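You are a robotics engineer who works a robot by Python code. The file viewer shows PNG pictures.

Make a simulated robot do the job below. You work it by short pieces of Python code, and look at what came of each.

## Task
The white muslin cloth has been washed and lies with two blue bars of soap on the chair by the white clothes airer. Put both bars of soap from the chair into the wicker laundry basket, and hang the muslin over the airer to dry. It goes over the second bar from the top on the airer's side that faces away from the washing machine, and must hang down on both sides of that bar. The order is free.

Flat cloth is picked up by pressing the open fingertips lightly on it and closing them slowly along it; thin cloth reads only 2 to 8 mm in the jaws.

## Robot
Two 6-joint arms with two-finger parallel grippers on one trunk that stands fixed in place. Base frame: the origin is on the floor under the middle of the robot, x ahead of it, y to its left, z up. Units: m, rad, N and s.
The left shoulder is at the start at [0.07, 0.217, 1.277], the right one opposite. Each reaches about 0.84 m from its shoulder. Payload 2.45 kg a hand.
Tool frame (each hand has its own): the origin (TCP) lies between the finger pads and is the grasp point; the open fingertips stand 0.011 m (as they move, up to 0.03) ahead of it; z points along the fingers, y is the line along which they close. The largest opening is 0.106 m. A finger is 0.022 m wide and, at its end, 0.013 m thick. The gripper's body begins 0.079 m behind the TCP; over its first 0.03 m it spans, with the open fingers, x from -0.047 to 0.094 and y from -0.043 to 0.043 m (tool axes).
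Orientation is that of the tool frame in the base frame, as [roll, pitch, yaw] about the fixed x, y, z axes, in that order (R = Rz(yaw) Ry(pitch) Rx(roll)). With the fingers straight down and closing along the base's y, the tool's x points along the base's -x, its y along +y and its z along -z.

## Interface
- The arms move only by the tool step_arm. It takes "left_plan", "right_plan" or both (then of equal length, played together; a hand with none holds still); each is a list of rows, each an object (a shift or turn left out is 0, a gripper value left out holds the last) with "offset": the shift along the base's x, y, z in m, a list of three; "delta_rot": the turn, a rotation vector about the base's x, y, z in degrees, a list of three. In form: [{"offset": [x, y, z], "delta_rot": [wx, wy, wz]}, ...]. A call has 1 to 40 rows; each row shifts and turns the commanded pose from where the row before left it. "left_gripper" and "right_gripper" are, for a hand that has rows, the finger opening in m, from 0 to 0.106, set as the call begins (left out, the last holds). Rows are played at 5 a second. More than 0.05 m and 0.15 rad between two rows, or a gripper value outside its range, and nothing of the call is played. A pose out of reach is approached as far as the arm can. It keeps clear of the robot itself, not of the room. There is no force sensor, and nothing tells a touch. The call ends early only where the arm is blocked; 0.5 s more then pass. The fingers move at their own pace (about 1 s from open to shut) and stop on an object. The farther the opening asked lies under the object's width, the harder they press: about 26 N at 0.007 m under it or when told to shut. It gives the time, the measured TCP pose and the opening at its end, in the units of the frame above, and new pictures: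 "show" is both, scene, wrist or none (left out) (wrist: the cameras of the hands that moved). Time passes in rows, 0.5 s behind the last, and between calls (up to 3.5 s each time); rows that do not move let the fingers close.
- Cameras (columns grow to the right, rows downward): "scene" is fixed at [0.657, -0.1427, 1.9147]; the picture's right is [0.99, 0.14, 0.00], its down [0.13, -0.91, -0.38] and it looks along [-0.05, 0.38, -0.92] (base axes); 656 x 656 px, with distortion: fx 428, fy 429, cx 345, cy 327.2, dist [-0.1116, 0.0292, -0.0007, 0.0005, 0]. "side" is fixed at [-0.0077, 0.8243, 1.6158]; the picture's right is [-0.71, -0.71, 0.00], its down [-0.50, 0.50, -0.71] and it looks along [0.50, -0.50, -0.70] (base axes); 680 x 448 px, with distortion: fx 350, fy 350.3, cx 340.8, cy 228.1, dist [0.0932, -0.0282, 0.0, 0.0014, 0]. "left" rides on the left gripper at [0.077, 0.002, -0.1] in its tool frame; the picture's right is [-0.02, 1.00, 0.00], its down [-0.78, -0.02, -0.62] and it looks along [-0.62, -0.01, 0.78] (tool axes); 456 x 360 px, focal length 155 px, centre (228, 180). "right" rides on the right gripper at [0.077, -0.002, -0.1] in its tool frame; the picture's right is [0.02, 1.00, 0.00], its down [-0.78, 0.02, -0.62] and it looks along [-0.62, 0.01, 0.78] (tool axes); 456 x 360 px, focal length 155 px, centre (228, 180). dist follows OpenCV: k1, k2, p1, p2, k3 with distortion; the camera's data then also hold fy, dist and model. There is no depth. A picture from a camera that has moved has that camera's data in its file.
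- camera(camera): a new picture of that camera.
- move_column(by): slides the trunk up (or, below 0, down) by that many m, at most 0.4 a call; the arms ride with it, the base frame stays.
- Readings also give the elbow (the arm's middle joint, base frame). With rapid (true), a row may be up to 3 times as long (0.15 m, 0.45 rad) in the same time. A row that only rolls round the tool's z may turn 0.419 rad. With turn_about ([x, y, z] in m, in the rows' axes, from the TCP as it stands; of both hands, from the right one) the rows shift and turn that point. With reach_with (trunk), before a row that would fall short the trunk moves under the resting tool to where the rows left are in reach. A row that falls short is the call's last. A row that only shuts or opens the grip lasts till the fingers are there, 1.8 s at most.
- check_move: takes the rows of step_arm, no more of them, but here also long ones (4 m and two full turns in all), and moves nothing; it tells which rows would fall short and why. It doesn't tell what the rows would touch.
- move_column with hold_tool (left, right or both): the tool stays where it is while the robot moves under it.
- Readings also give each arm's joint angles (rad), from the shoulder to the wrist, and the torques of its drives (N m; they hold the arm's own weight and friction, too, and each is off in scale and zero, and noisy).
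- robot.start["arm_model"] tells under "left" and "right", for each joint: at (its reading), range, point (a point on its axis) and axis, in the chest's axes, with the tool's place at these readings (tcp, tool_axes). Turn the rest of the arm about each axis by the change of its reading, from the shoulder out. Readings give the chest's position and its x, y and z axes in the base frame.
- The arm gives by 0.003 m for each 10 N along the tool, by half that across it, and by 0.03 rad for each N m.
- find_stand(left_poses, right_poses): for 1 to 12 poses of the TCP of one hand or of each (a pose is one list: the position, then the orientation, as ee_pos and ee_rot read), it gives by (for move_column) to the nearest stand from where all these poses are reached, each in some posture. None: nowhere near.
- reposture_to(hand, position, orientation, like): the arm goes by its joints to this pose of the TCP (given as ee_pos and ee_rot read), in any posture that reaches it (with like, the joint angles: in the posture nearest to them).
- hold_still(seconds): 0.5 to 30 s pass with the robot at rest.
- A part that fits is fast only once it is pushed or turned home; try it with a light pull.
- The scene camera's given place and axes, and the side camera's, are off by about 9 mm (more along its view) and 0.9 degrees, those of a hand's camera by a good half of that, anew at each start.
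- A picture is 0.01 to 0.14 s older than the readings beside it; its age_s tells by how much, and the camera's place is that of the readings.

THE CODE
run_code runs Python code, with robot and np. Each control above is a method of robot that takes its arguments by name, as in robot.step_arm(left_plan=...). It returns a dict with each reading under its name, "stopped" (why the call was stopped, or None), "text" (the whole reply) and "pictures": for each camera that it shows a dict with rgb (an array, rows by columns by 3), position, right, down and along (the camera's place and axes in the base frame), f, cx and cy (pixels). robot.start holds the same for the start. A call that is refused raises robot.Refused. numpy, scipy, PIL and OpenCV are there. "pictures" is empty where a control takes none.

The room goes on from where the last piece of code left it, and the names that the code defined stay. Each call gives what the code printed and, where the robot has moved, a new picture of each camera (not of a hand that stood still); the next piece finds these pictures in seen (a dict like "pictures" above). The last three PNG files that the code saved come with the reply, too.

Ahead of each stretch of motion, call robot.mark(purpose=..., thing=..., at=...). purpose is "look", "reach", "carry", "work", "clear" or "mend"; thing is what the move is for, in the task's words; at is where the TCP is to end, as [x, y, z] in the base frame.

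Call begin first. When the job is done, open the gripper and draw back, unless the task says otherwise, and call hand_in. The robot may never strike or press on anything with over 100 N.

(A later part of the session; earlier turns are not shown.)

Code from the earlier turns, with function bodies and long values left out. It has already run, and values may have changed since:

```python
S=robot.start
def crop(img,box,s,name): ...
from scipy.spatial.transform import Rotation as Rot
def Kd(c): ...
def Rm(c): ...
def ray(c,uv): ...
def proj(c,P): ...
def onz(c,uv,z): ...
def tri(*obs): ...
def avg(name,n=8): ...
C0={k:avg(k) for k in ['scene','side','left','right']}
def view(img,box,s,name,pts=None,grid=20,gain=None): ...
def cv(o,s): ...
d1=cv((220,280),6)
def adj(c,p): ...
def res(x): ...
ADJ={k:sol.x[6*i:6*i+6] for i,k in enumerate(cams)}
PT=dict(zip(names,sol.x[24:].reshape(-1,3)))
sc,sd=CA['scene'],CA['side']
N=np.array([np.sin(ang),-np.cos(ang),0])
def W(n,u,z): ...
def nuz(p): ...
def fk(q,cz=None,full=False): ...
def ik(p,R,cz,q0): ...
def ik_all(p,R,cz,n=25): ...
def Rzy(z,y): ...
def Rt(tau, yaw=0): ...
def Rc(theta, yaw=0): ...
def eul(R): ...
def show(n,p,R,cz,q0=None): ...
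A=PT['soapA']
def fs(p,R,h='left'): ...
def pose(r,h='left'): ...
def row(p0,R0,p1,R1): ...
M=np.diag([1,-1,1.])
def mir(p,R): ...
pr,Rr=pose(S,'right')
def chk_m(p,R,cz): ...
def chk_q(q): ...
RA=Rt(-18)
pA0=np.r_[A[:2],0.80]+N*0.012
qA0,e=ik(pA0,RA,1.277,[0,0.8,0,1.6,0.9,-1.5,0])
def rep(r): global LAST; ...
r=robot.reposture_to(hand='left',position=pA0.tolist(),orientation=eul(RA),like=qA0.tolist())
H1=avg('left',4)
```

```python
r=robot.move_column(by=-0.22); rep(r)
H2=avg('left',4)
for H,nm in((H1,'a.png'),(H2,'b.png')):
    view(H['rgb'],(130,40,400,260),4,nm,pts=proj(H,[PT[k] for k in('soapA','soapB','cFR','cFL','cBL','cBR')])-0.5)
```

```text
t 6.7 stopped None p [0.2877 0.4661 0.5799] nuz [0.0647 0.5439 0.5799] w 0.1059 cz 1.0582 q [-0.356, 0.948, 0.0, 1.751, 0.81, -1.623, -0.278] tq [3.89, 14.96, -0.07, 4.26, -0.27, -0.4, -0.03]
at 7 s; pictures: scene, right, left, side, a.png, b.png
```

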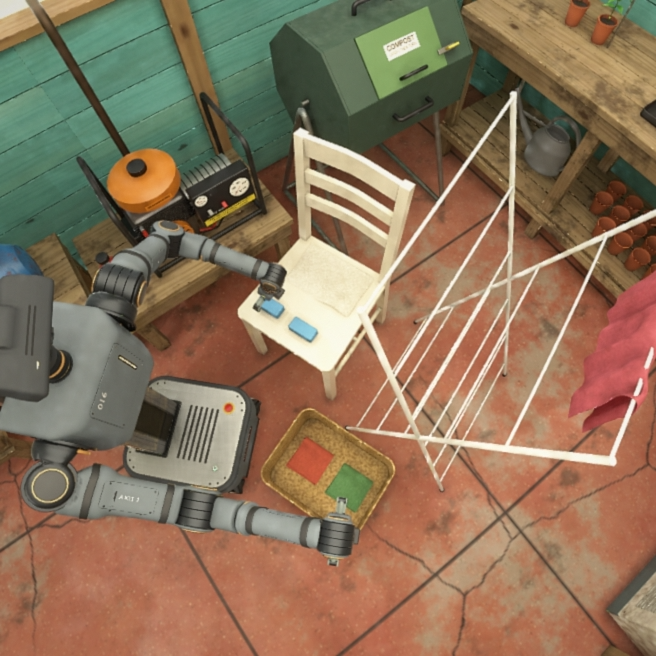

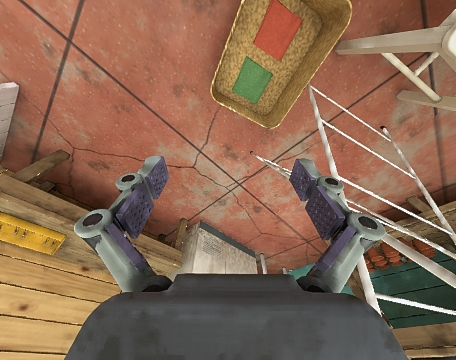

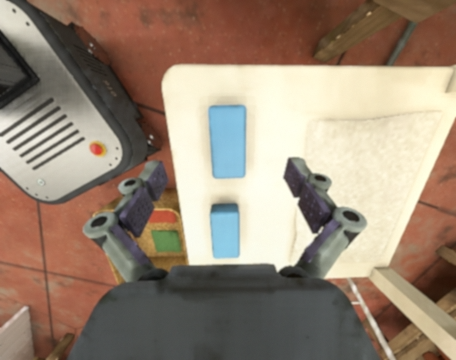

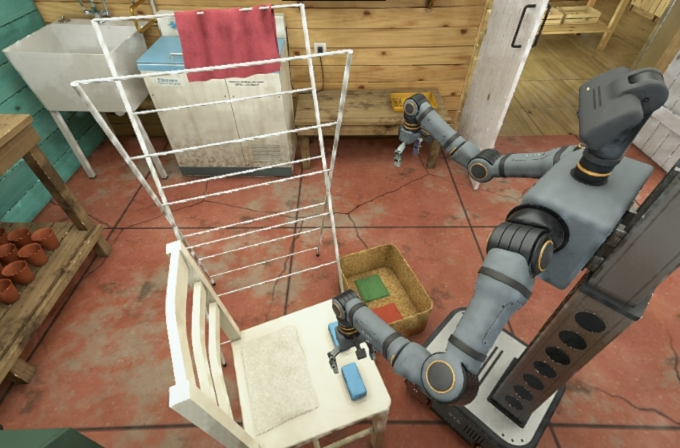

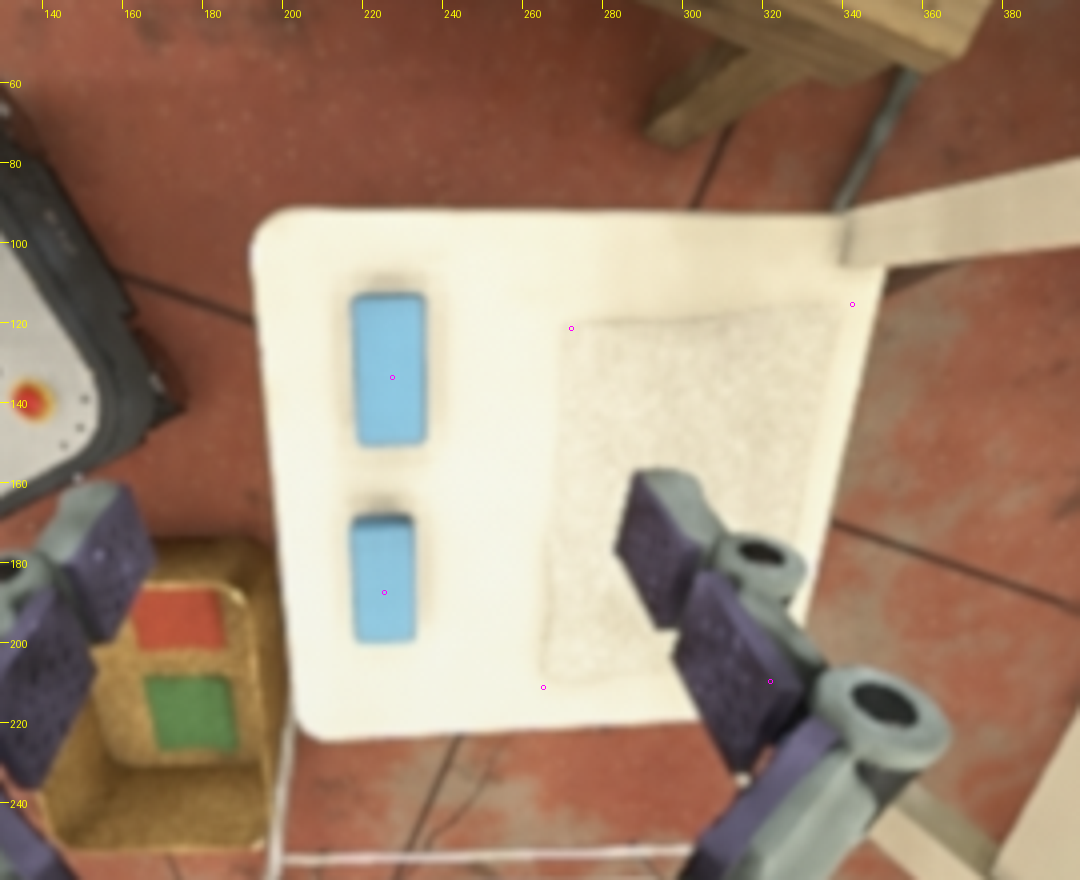

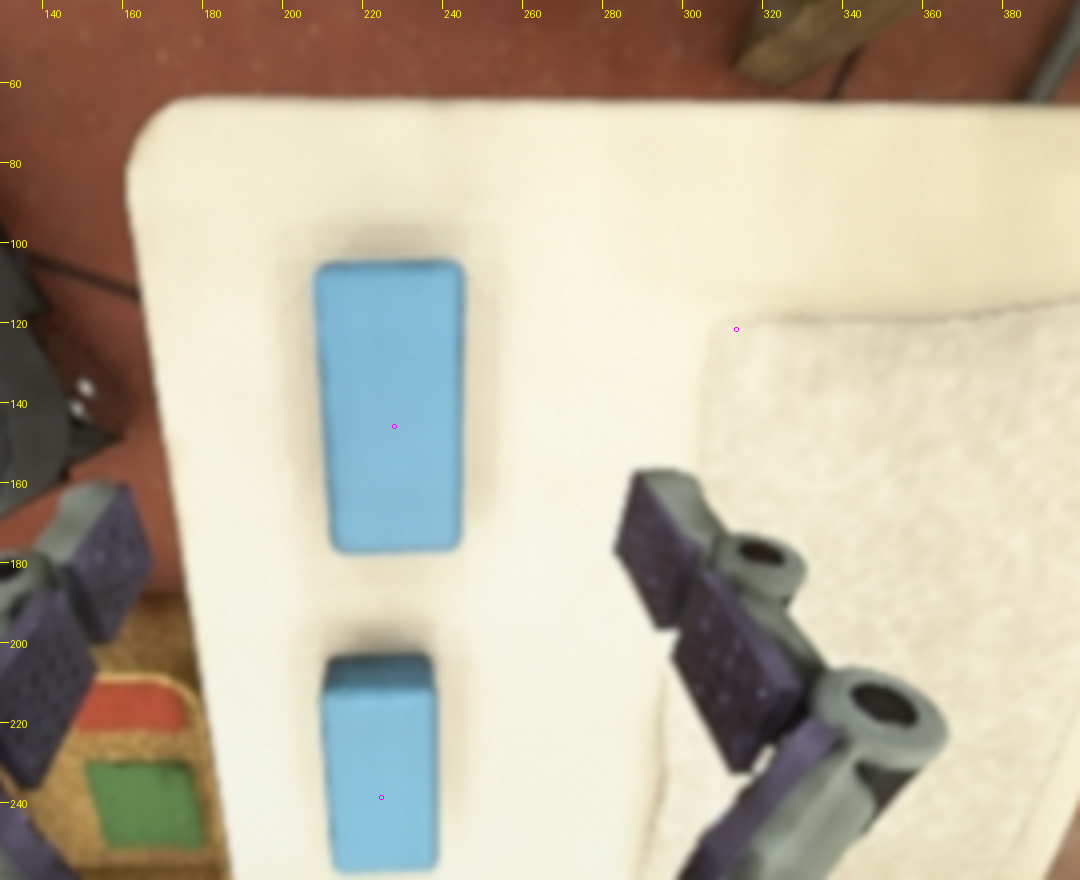

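```python
h=cv((130,40),4)
A1=[(351,294),(426,294),(427,444),(357,446)];A2=[(313,263),(466,260),(461,550),(332,555)]
B1=[(351,523),(415,522),(417,642),(354,643)];B2=[(321,695),(437,693),(438,870),(332,873)]
for z in (0.478,0.484,0.49):
    for nm,H,P in (('A1',H1,A1),('A2',H2,A2),('B1',H1,B1),('B2',H2,B2)):
        Q=np.array([nuz(onz(H,h(*p),z)) for p in P]); print(z,nm,Q.mean(0)[:2],'len',((Q[2]+Q[3]-Q[0]-Q[1])/2)[:2],'wid',((Q[1]+Q[2]-Q[0]-Q[3])/2)[:2])
# soap B end face height
top=onz(H2,h(379,694),0.486); o,v=ray(H2,h(379,654)); t=((top-o)@N)/(v@N); print('B bottom z',(o+v*t)[2])
# fingertip check
p,R=pose(LAST)
for sy in(-1,1):
  for sx in (-1,1): print(sy,sx,(proj(H2,p+R@np.array([sx*0.011,sy*0.053,0.011]))[0]-(130,40))*4)
for z in (0.452,0.458,0.464):
    print(z,'left edge',[nuz(onz(H,h(*p),z))[0].round(4) for H,p in((H1,(400,209)),(H2,(400,97)))],'front edge',[nuz(onz(H,h(*p),z))[1].round(4) for H,p in((H1,(273,490)),(H2,(180,540)))],nuz(onz(sd,d1(897,415),z))[1].round(4))
```

```text
0.478 A1 [0.0493 0.5416] len [ 0.099  -0.0001] wid [0.0005 0.0496]
0.478 A2 [0.0509 0.5422] len [0.1    0.0001] wid [-0.0003  0.0493]
0.478 B1 [0.2064 0.533 ] len [ 0.1003 -0.0009] wid [0.0003 0.0491]
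0.478 B2 [0.2113 0.5335] len [ 0.0965 -0.0002] wid [-0.0004  0.0489]
0.484 A1 [0.049  0.5416] len [ 0.0976 -0.0001] wid [0.0005 0.0489]
0.484 A2 [0.0501 0.5422] len [0.0973 0.0001] wid [-0.0003  0.0479]
0.484 B1 [0.2039 0.5332] len [ 0.0989 -0.0009] wid [0.0003 0.0484]
0.484 B2 [0.2062 0.5338] len [ 0.0939 -0.0002] wid [-0.0004  0.0476]
0.49 A1 [0.0486 0.5417] len [ 0.0963 -0.0001] wid [0.0005 0.0482]
0.49 A2 [0.0493 0.5422] len [0.0946 0.0001] wid [-0.0003  0.0466]
0.49 B1 [0.2014 0.5333] len [ 0.0975 -0.0009] wid [0.0003 0.0477]
0.49 B2 [0.201 0.534] len [ 0.0913 -0.0002] wid [-0.0003  0.0463]
B bottom z 0.4533128417014254
-1 -1 [173.1464 566.1182]
-1 1 [147.5477 484.3473]
1 -1 [633.8648 557.2892]
1 1 [657.1248 473.5987]
0.452 left edge [np.float64(-0.0533), np.float64(-0.0512)] front edge [np.float64(0.4484), np.float64(0.451)] 0.4483
0.458 left edge [np.float64(-0.0524), np.float64(-0.0494)] front edge [np.float64(0.4497), np.float64(0.4532)] 0.4498
0.464 left edge [np.float64(-0.0514), np.float64(-0.0477)] front edge [np.float64(0.4509), np.float64(0.4555)] 0.4514
at 7 s; pictures: none, as the robot has not moved
```

```python
from scipy.spatial.transform import Slerp
from scipy.interpolate import PchipInterpolator
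def path(wps,v=0.2,w=0.6,start=None,minrows=3):
    p0,R0=start if start is not None else pose(LAST)
    P=[p0]+[np.array(a,float) for a,b in wps]; Rs_=[R0]+[b for a,b in wps]
    seg=[max(np.linalg.norm(P[i+1]-P[i])/v,Rot.from_matrix(Rs_[i+1]@Rs_[i].T).magnitude()/w,1e-3) for i in range(len(wps))]
    T=np.r_[0,np.cumsum(seg)]
    f=PchipInterpolator(T,np.array(P)) if len(wps)>1 else (lambda t:P[0]+np.outer(t/T[-1],P[1]-P[0]))
    sl=Slerp(T,Rot.from_matrix(np.array(Rs_)))
    n=max(minrows,int(np.ceil(T[-1]*5))+2)
    while True:
        wt=np.ones(n); 
        if n>=5: wt[0]=wt[-1]=0.35; wt[1]=wt[-2]=0.75
        elif n>=3: wt[0]=wt[-1]=0.55
        t=np.clip(np.r_[0,np.cumsum(wt)]/wt.sum()*T[-1],0,T[-1])
        pp=f(t);RR=sl(t).as_matrix()
        rows=[row(pp[i],RR[i],pp[i+1],RR[i+1]) for i in range(n)]
        if max(np.linalg.norm(r['offset']) for r in rows)<0.049 and max(np.linalg.norm(r['delta_rot']) for r in rows)<8.4: break
        n+=1
    return rows,pp,RR
def go(wps,grip=None,v=0.2,w=0.6,check=True,**k):
    rows,pp,RR=path(wps,v,w,**k)
    if check:
        t=robot.check_move(left_plan=rows)['text']
        if not t.startswith('every'): print('CHECK:',t); return None
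    kw={} if grip is None else {'left_gripper':grip}
    r=robot.step_arm(left_plan=rows,**kw); print(len(rows),'rows; err',(pose(r)[0]-pp[-1]).round(4)); rep(r); return r
def grip(wd,n=1):
    r=robot.step_arm(left_plan=[{'offset':[0,0,0]}]*n,left_gripper=wd); rep(r); return r
gA=W(0.054,0.545,0.488)
r=go([(gA,RA)],grip=0.085,v=0.12)
if r and not r['stopped']:
    H3=avg('left',3)
    grip(0.03)
    H4=avg('left',3)
    view(H3['rgb'],(110,60,350,300),4,'a.png');view(H4['rgb'],(110,60,350,300),4,'b.png')
```

```text
6 rows; err [0.0024 0.0001 0.0014]
t 8.5 stopped None p [0.2808 0.4717 0.4894] nuz [0.0561 0.5461 0.4894] w 0.0875 cz 1.0574 q [-0.241, 0.663, 0.0, 1.457, 0.522, -1.511, -0.473] tq [2.94, 11.56, 0.08, 5.55, 0.15, -0.31, -0.06]
t 13.7 stopped None p [0.2803 0.4696 0.4903] nuz [0.0565 0.544  0.4903] w 0.0344 cz 1.0577 q [-0.236, 0.667, 0.0, 1.449, 0.545, -1.517, -0.489] tq [2.68, 14.58, 0.08, 3.45, -0.87, 0.19, -0.03]
at 14 s; pictures: scene, left, side, a.png, b.png
```

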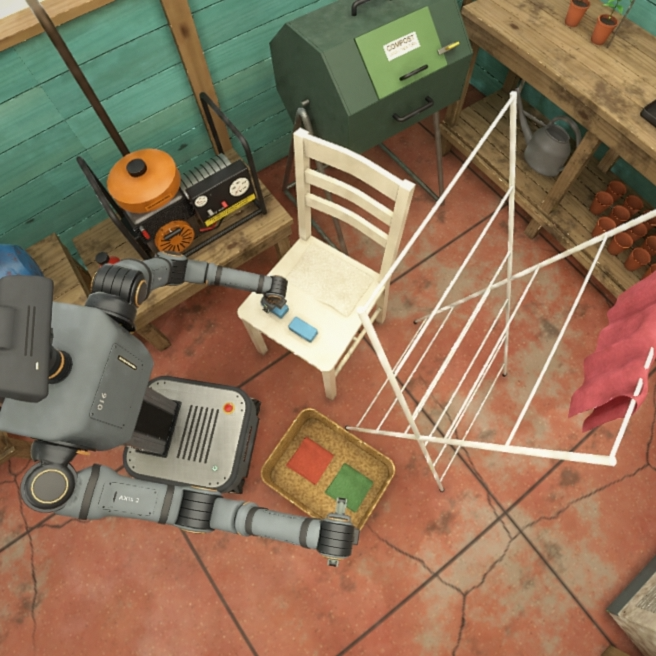

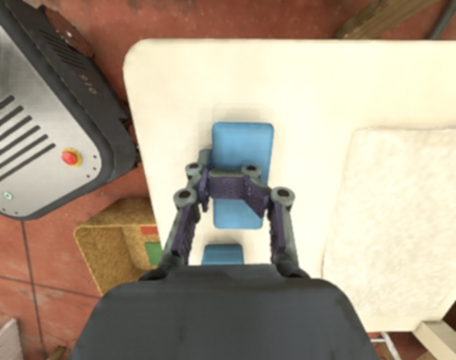

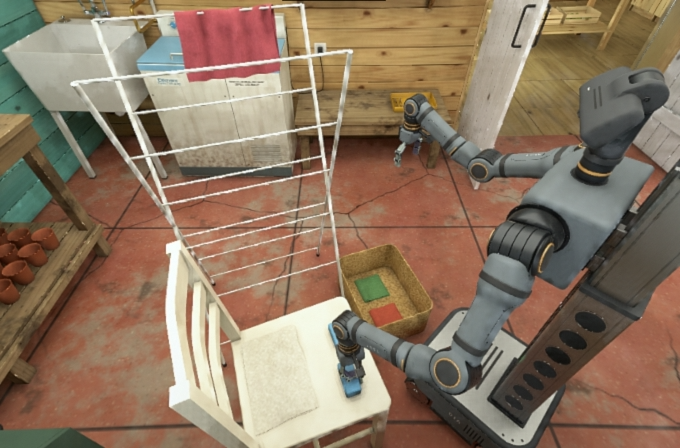

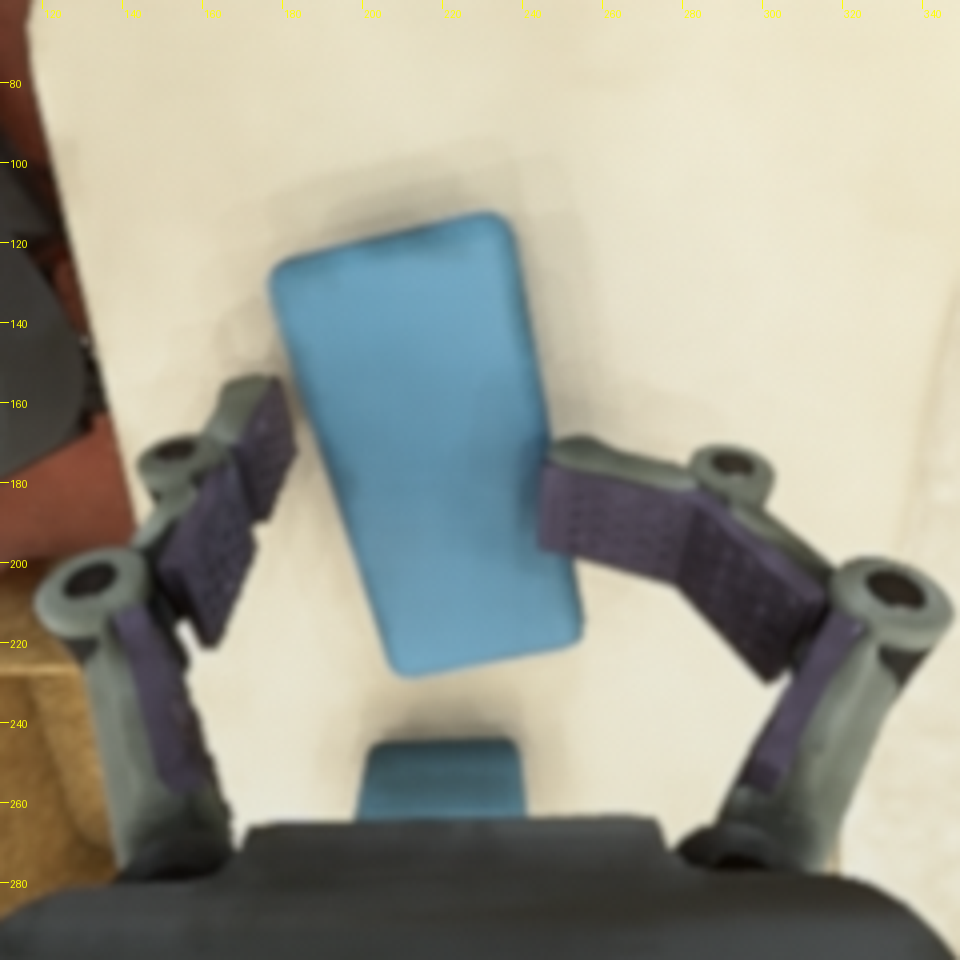

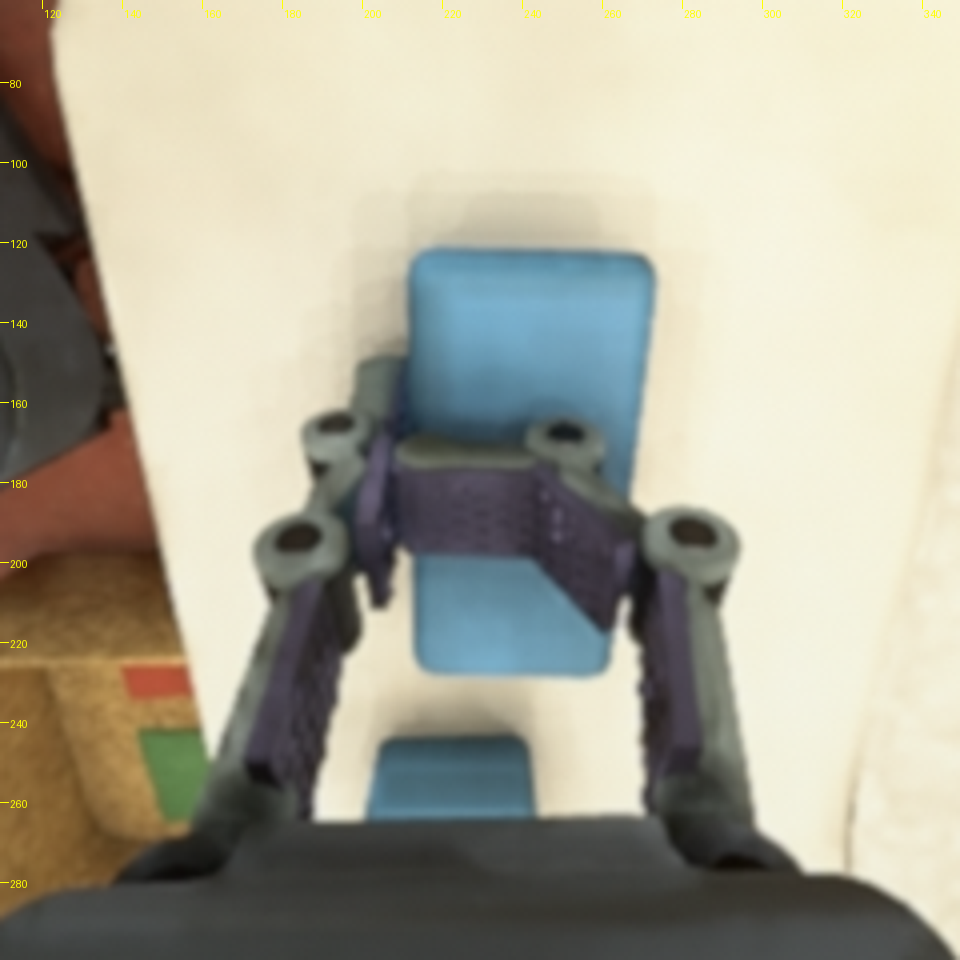

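```python
p,R=pose(LAST)
robot.mark(purpose='mend',thing='first blue bar of soap',at=(p+np.array([0,0,0.04])).tolist())
r=go([(p+np.array([0,0,0.04]),RA)],grip=0.106,v=0.08,minrows=5)
H5=avg('left',3)
view(H5['rgb'],(70,60,390,300),3.3,'a.png')
```

```text
5 rows; err [-0.0025  0.0022 -0.0016]
t 15.0 stopped None p [0.2778 0.4718 0.5287] nuz [0.0533 0.5449 0.5287] w 0.1057 cz 1.0569 q [-0.314, 0.791, 0.0, 1.6, 0.654, -1.562, -0.393] tq [3.58, 15.49, -0.13, 5.05, -0.08, -0.49, -0.05]
at 15 s; pictures: scene, left, side, a.png
```

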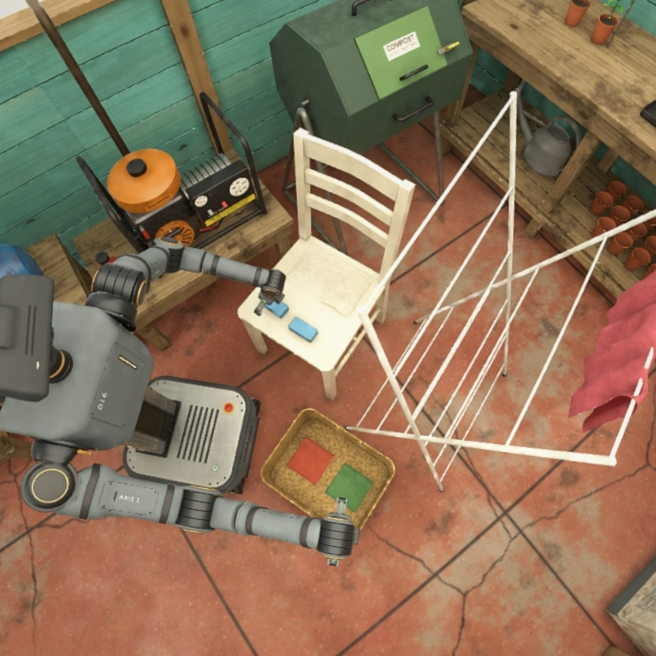

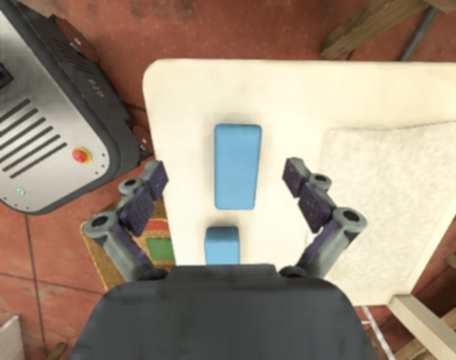

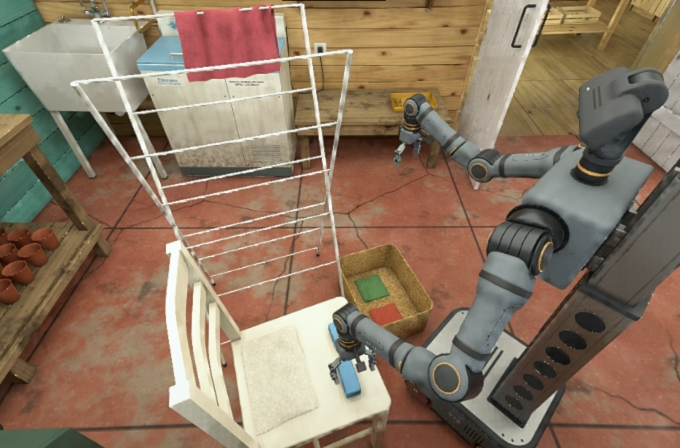

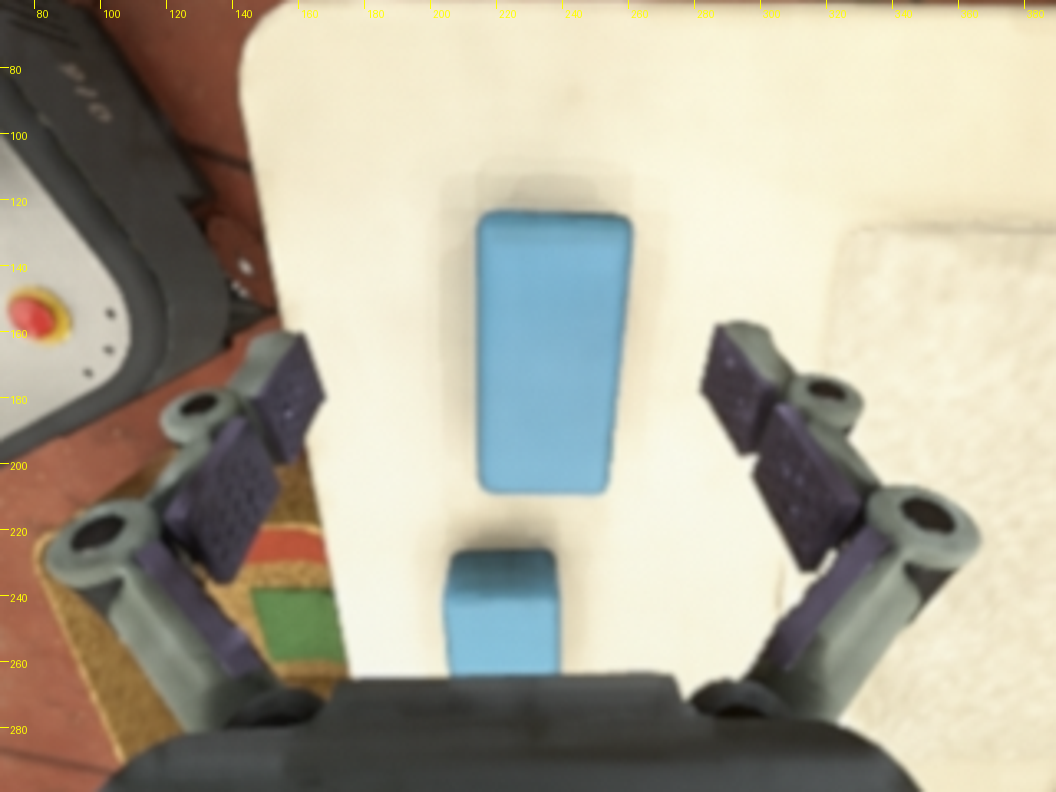

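```python
def hc(H):  # hand camera with the measured sideways mount offset
    H=dict(H); H['position']=H['position']+0.004*H['right']; return H
g=cv((70,60),3.3)
Q=np.array([nuz(onz(hc(H5),g(*p),0.485)) for p in [(476,210),(635,214),(609,494),(478,493)]]); c=Q.mean(0); d=(Q[2]+Q[3]-Q[0]-Q[1])/2
yaw=np.degrees(np.arctan2(d[1],d[0])); print(c,d,yaw)
gA=W(c[0]+0.004,c[1],0.488); RA2=Rt(-18,yaw)
robot.mark(purpose='reach',thing='first blue bar of soap',at=gA.tolist())
r=go([(gA,RA2)],v=0.04,minrows=6)
H6=avg('left',2)
view(H6['rgb'],(70,60,390,300),3.3,'a.png')
```

```text
[0.0623 0.5579 0.485 ] [ 0.0975 -0.0042  0.    ] -2.490901977284817
8 rows; err [-0.001  -0.0012 -0.0005]
t 16.9 stopped None p [0.2941 0.477  0.4875] nuz [0.0659 0.5565 0.4875] w 0.1057 cz 1.0569 q [-0.173, 0.641, 0.0, 1.389, 0.497, -1.52, -0.553] tq [4.05, 13.54, 0.22, 5.63, -0.32, -0.45, -0.05]
at 17 s; pictures: scene, left, side, a.png
```

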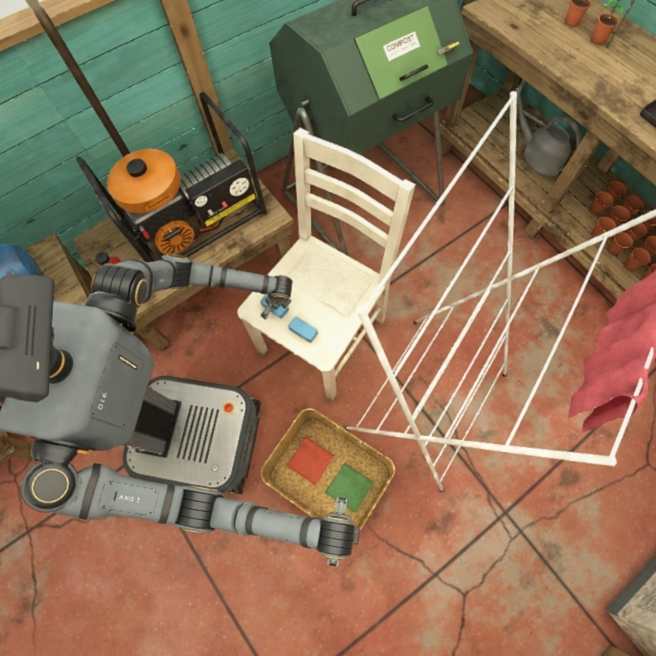

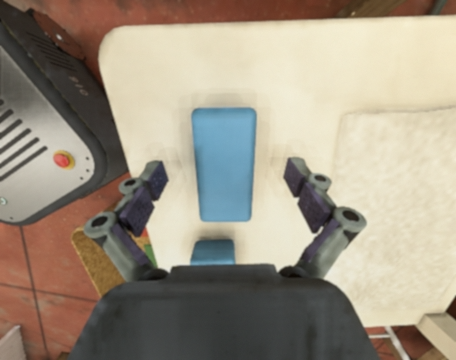

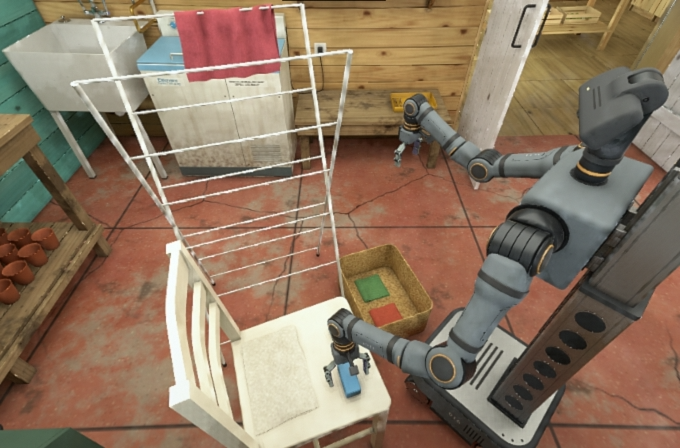

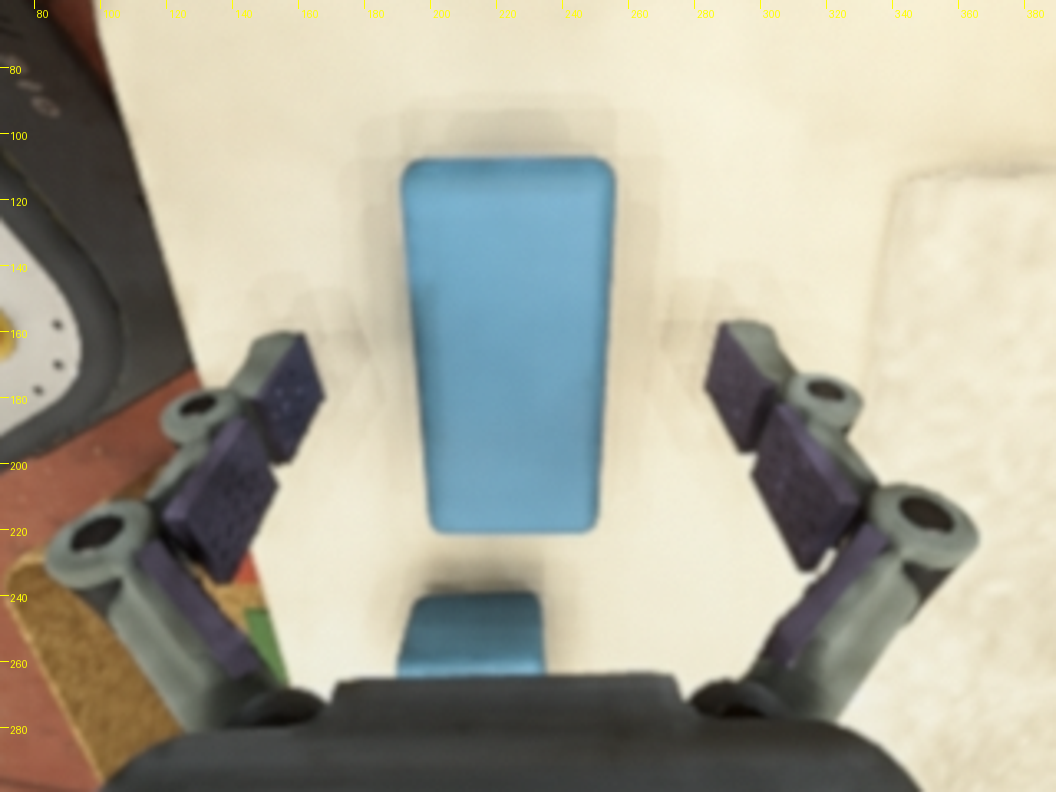

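```python
r=robot.step_arm(left_plan=[{'offset':[0,0,0.002]}]+[{'offset':[0,0,0]}]*4,left_gripper=0.036); rep(r)
H7=avg('left',2)
view(H7['rgb'],(110,60,350,300),4,'a.png')
```

```text
t 18.2 stopped None p [0.2944 0.4771 0.49  ] nuz [0.0662 0.5567 0.49  ] w 0.0501 cz 1.0569 q [-0.178, 0.646, 0.0, 1.398, 0.501, -1.525, -0.55] tq [3.43, 13.97, 0.08, 5.73, -0.07, -0.29, 0.02]
at 18 s; pictures: scene, left, side, a.png
```

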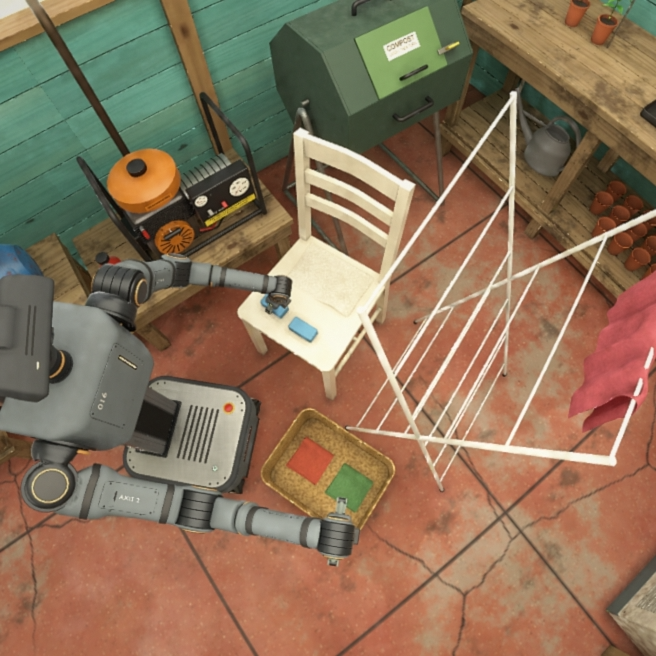

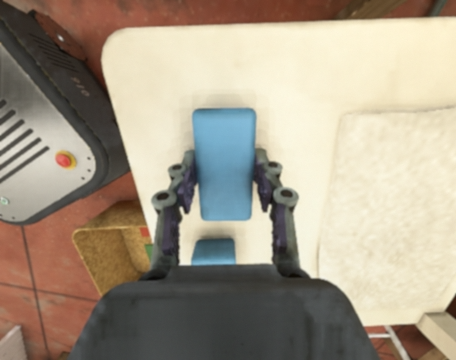

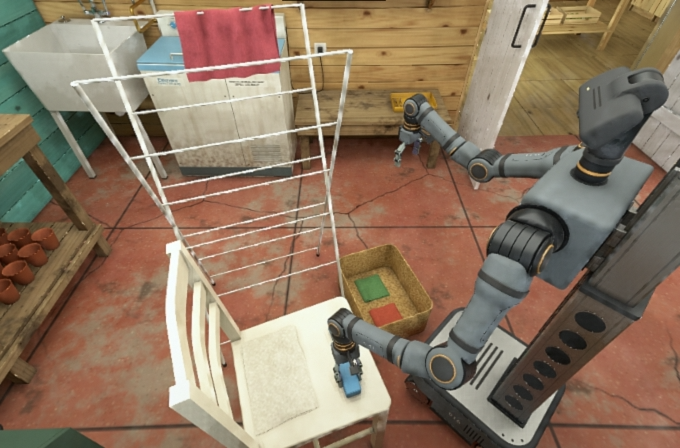

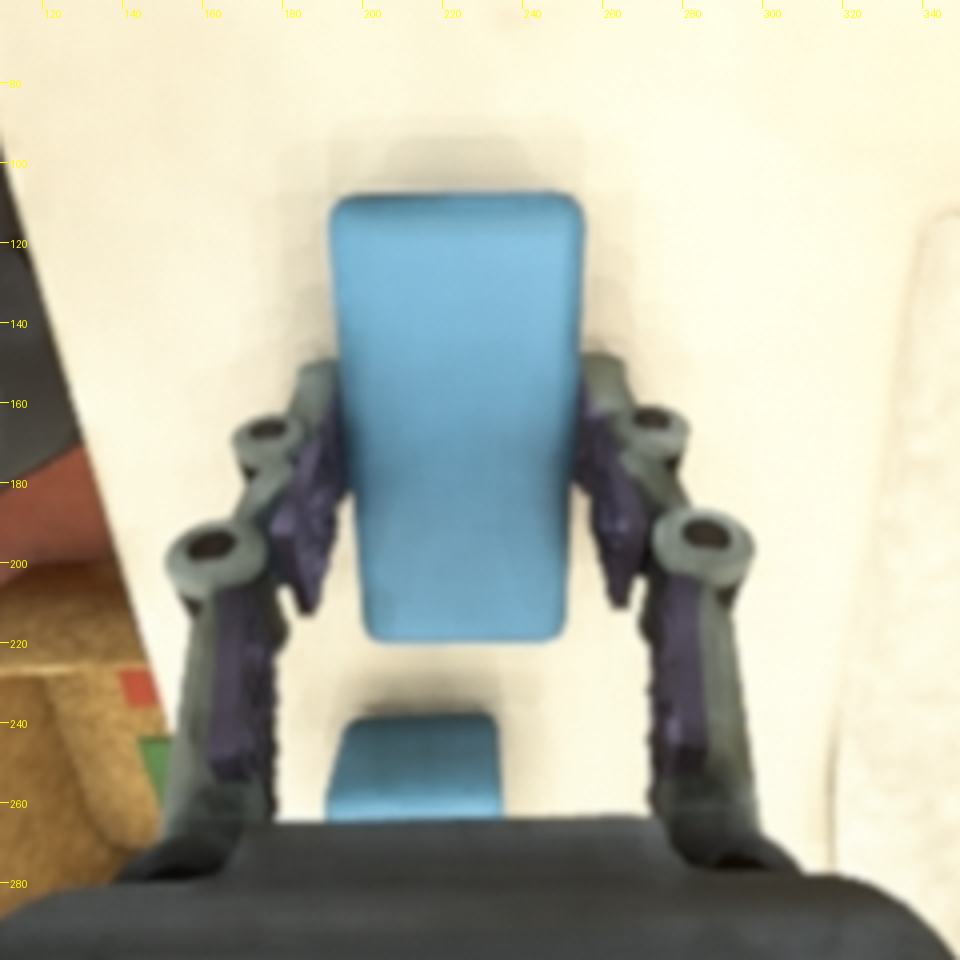

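```python
def sim(pp,RR,cz,q,step=2):
    for i in range(len(pp)):
        q,e=ik(pp[i],RR[i],cz,q)
        if i%step==0 or i==len(pp)-1:
            J=fk(q,cz,True)[2]; print(i,nuz(pp[i]).round(3),q.round(2),round(e,3),'elb',nuz(J[3]).round(2),'wr',nuz(J[5]).round(3))
    return q
p,R=pose(LAST); c=nuz(p)
RP=Rt(-18,90)
for zf in (0.43,0.435,0.44,0.445):
    wps=[(W(c[0]+0.005,c[1]-0.01,0.54),RA2),(W(0.20,0.40,0.55),Rt(-18,30)),(W(0.35,0.285,0.49),Rt(-18,68)),(W(0.42,0.22,zf),RP)]
    rows,pp,RR=path(wps,v=0.18,w=0.6)
    print(zf,len(rows),robot.check_move(left_plan=rows)['text'][:250], ik(pp[-1],RR[-1],1.057,[0.6,-0.2,0,0.6,0,-1.2,1.3]))
sim(pp,RR,1.057,LAST['left_joint angles'])
```

```text
0.43 18 left hand would fall short: row 15, 16, 17, 18 (row 15: the arm would meet the robot's body; short by 0.01 m and 0.035 rad; another posture of the arm reaches the last pose; with reach_with the robot looks for a place from which the rows are in reach (array([ 0.5559, -0.2244,  0.    ,  0.4538,  0.1213, -1.1203,  1.2071]), np.float64(5.715685779616251e-12))
0.435 18 left hand would fall short: row 15, 16, 17, 18 (row 15: the arm would meet the robot's body; short by 0.01 m and 0.035 rad; another posture of the arm reaches the last pose; with reach_with the robot looks for a place from which the rows are in reach (array([ 0.5227, -0.2279,  0.    ,  0.5269,  0.111 , -1.1609,  1.2119]), np.float64(2.135135823325612e-10))
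0.44 18 left hand would fall short: row 15, 16, 17, 18 (row 15: the arm would meet the robot's body; short by 0.011 m and 0.035 rad; no clear posture reaches the last pose from here; with reach_with the robot looks for a place from which the rows are in reac (array([ 0.4968, -0.2314,  0.    ,  0.5865,  0.1028, -1.1952,  1.2157]), np.float64(8.978415601294236e-09))
0.445 18 left hand would fall short: row 15, 16, 17, 18 (row 15: the arm would meet the robot's body; short by 0.011 m and 0.035 rad; no clear posture reaches the last pose from here; with reach_with the robot looks for a place from which the rows are in reac (array([ 0.4752, -0.2348,  0.    ,  0.638 ,  0.0956, -1.2256,  1.2188]), np.float64(7.19577196912356e-12))
0 [0.066 0.557 0.49 ] [-0.17  0.64  0.    1.39  0.5  -1.53 -0.55] 0.0 elb [-0.11  0.38  0.82] wr [0.134 0.555 0.696]
2 [0.069 0.55  0.534] [-0.24  0.75  0.    1.57  0.61 -1.61 -0.46] 0.0 elb [-0.13  0.4   0.84] wr [0.136 0.548 0.74 ]
4 [0.093 0.517 0.545] [-0.21  0.68  0.    1.64  0.59 -1.72 -0.27] 0.0 elb [-0.12  0.39  0.83] wr [0.16  0.525 0.752]
6 [0.145 0.458 0.549] [-0.12  0.46  0.    1.68  0.43 -1.86 -0.07] 0.0 elb [-0.08  0.35  0.79] wr [0.208 0.479 0.755]
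8 [0.199 0.401 0.55 ] [-0.03  0.23  0.    1.65  0.26 -1.94  0.11] 0.0 elb [-0.04  0.3   0.77] wr [0.257 0.434 0.756]
10 [0.251 0.358 0.539] [ 0.06  0.07  0.    1.54  0.17 -1.91  0.33] 0.0 elb [0.01 0.27 0.76] wr [0.3   0.403 0.745]
12 [0.306 0.319 0.514] [ 0.17 -0.05  0.    1.34  0.12 -1.78  0.57] 0.0 elb [0.05 0.25 0.77] wr [0.343 0.375 0.72 ]
14 [0.355 0.281 0.487] [ 0.27 -0.14  0.    1.11  0.1  -1.6   0.82] 0.0 elb [0.09 0.23 0.78] wr [0.379 0.343 0.694]
16 [0.398 0.241 0.461] [ 0.38 -0.21  0.    0.85  0.09 -1.38  1.08] 0.0 elb [0.12 0.23 0.8 ] wr [0.407 0.308 0.667]
18 [0.42  0.22  0.445] [ 0.48 -0.23  0.    0.64  0.1  -1.23  1.22] 0.0 elb [0.15 0.23 0.81] wr [0.42  0.287 0.651]
at 18 s; pictures: scene, side
```

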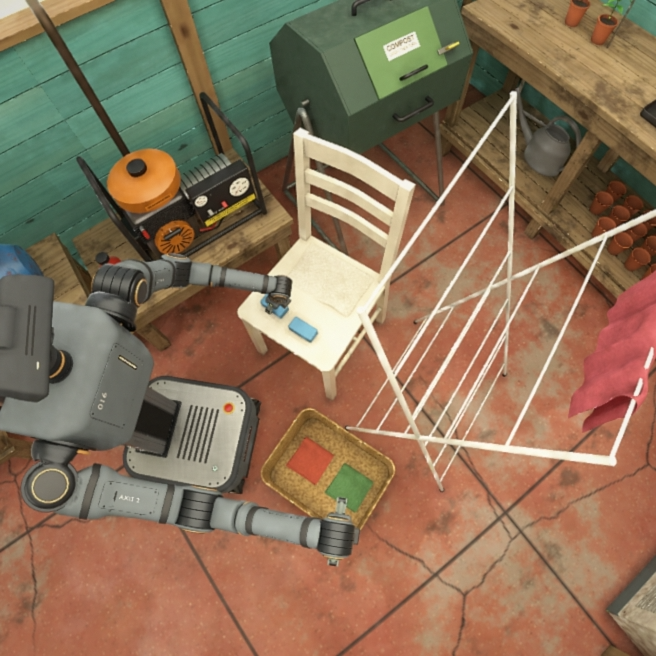

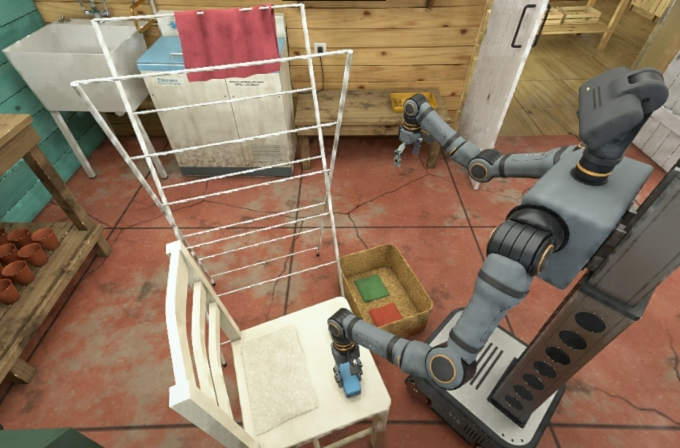

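```python
for n_,u_,zf in [(0.425,0.22,0.434),(0.425,0.225,0.436),(0.425,0.23,0.438),(0.43,0.225,0.44),(0.43,0.23,0.442),(0.43,0.235,0.445)]:
    wps=[(W(c[0]+0.005,c[1]-0.01,0.54),RA2),(W(0.20,0.41,0.55),Rt(-18,30)),(W(0.36,0.31,0.475),Rt(-18,70)),(W(n_,u_,zf),RP)]
    rows,pp,RR=path(wps,v=0.18,w=0.6)
    print(n_,u_,zf,len(rows),ik(pp[-1],RR[-1],1.057,[0.6,-0.2,0,0.6,0,-1.2,1.3])[0].round(3),robot.check_move(left_plan=rows)['text'][:130])
```

```text
0.425 0.22 0.434 18 [ 0.578 -0.227  0.     0.43   0.123 -1.118  1.212] every row is in reach
0.425 0.225 0.436 18 [ 0.572 -0.22   0.     0.451  0.127 -1.134  1.206] every row is in reach
0.425 0.23 0.438 18 [ 0.567 -0.213  0.     0.47   0.131 -1.149  1.201] every row is in reach
0.43 0.225 0.44 18 [ 0.596 -0.223  0.     0.425  0.128 -1.131  1.211] every row is in reach
0.43 0.23 0.442 18 [ 0.59  -0.216  0.     0.446  0.132 -1.146  1.206] every row is in reach
0.43 0.235 0.445 18 [ 0.579 -0.209  0.     0.479  0.135 -1.169  1.202] every row is in reach
at 18 s; pictures: scene, side
```

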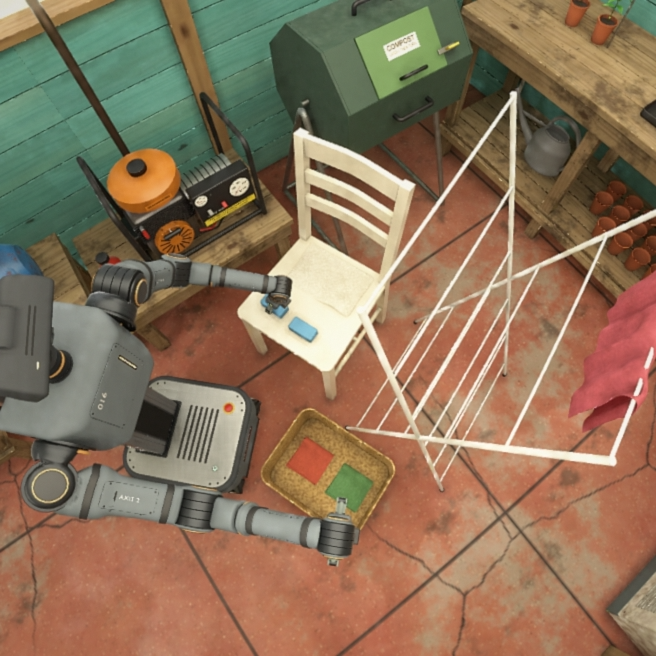

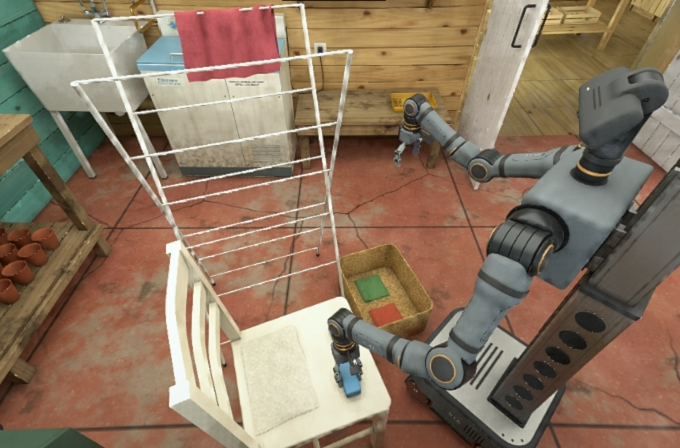

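```python
robot.mark(purpose='carry',thing='first blue bar of soap',at=W(0.425,0.225,0.056).tolist())
wps=[(W(c[0]+0.005,c[1]-0.008,0.545),RA2),(W(0.20,0.41,0.56),Rt(-18,30)),(W(0.36,0.31,0.48),Rt(-18,70)),(W(0.425,0.225,0.437),RP)]
r=go(wps,v=0.16,w=0.55)
H8=avg('left',3)
```

```text
20 rows; err [-0.0015 -0.0002 -0.0023]
t 23.3 stopped None p [0.4787 0.0249 0.4347] nuz [0.4237 0.2241 0.4347] w 0.0501 cz 1.0572 q [0.538, -0.222, 0.0, 0.515, 0.117, -1.164, 1.206] tq [11.32, -5.84, 0.15, 7.8, 0.55, -0.33, -0.06]
at 23 s; pictures: scene, left, side
```

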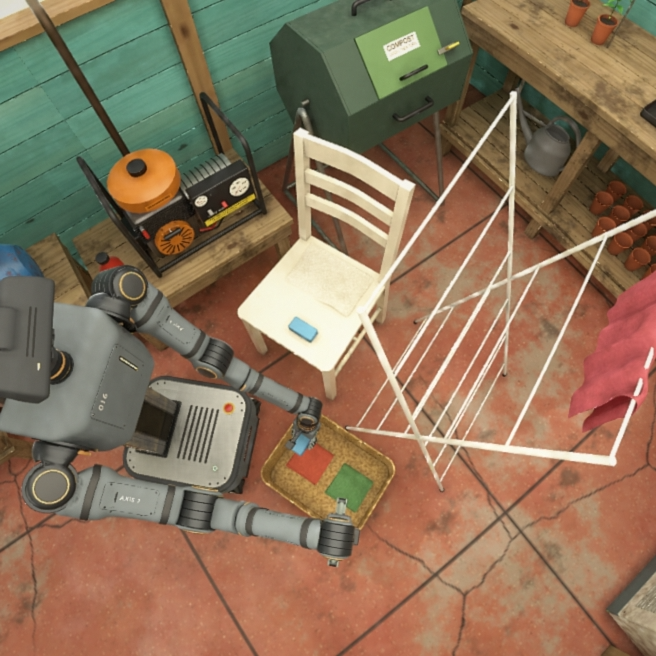

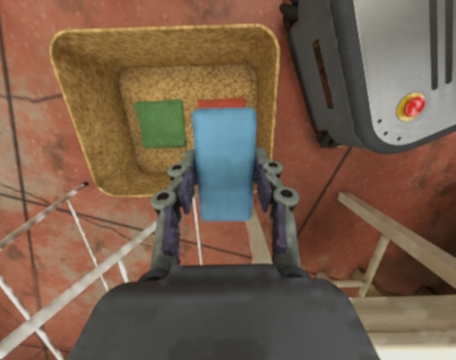

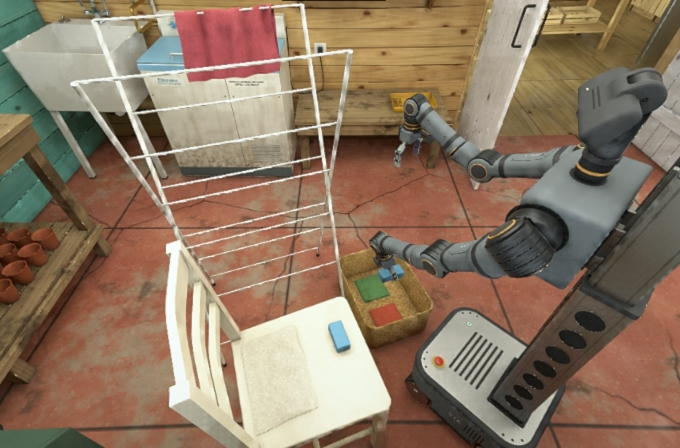

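```python
view(H8['rgb'],(40,10,300,220),4,'a.png',pts=proj(hc(H8),[PT[k] for k in('g1','g2','g3','g4','r1','r4')]+[W(n_,u_,0.2) for n_ in(0.324,0.45,0.6,0.758) for u_ in (0.017,0.18,0.347)])-0.5)
```

```text
at 23 s; pictures: a.png
```

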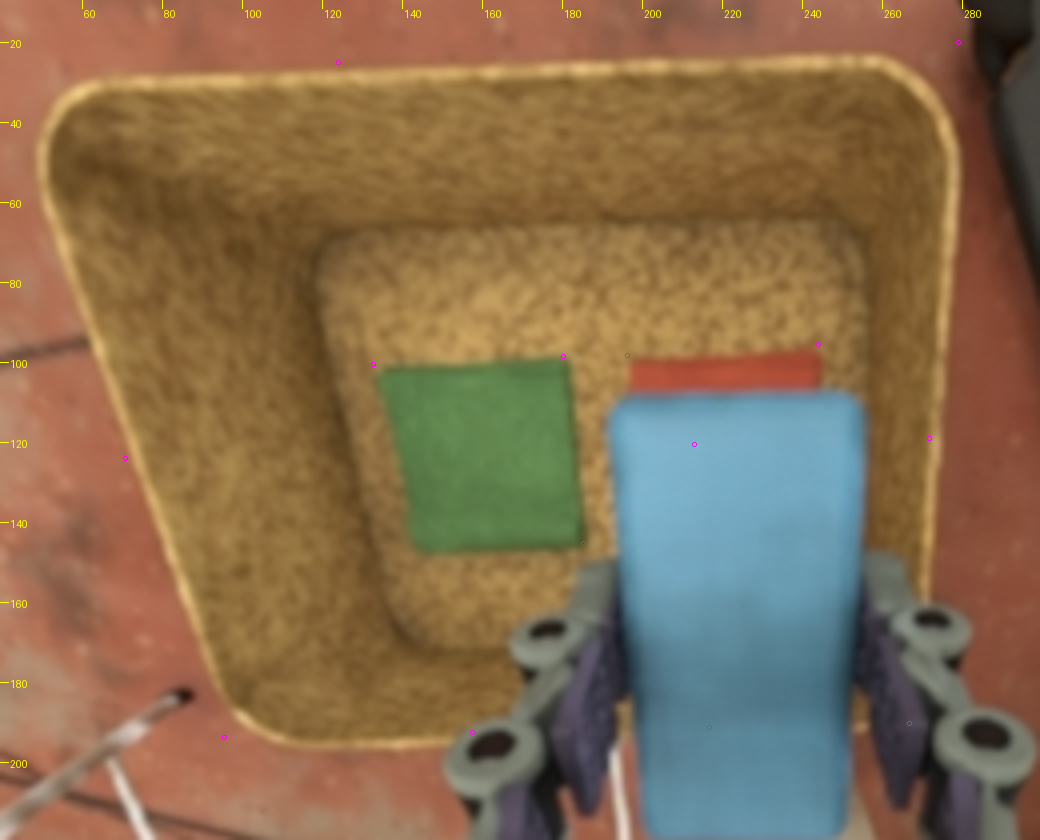

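```python
r=robot.move_column(by=-0.33); rep(r)
H9=avg('left',3); SD=adj(avg('side',3),ADJ['side'])
view(H9['rgb'],(0,0,456,280),2.4,'a.png',pts=proj(hc(H9),[PT[k] for k in('g1','g2','g3','g4','r1','r4','r2','r3')])-0.5)
view(SD['rgb'],(320,225,460,365),7,'b.png')
```

```text
t 27.8 stopped None p [0.4791 0.0249 0.105 ] nuz [0.4241 0.2243 0.105 ] w 0.0501 cz 0.7276 q [0.548, -0.222, 0.0, 0.499, 0.119, -1.161, 1.206] tq [11.95, -6.89, -0.04, 7.15, 0.43, -0.13, -0.06]
at 28 s; pictures: scene, right, left, side, a.png, b.png
```

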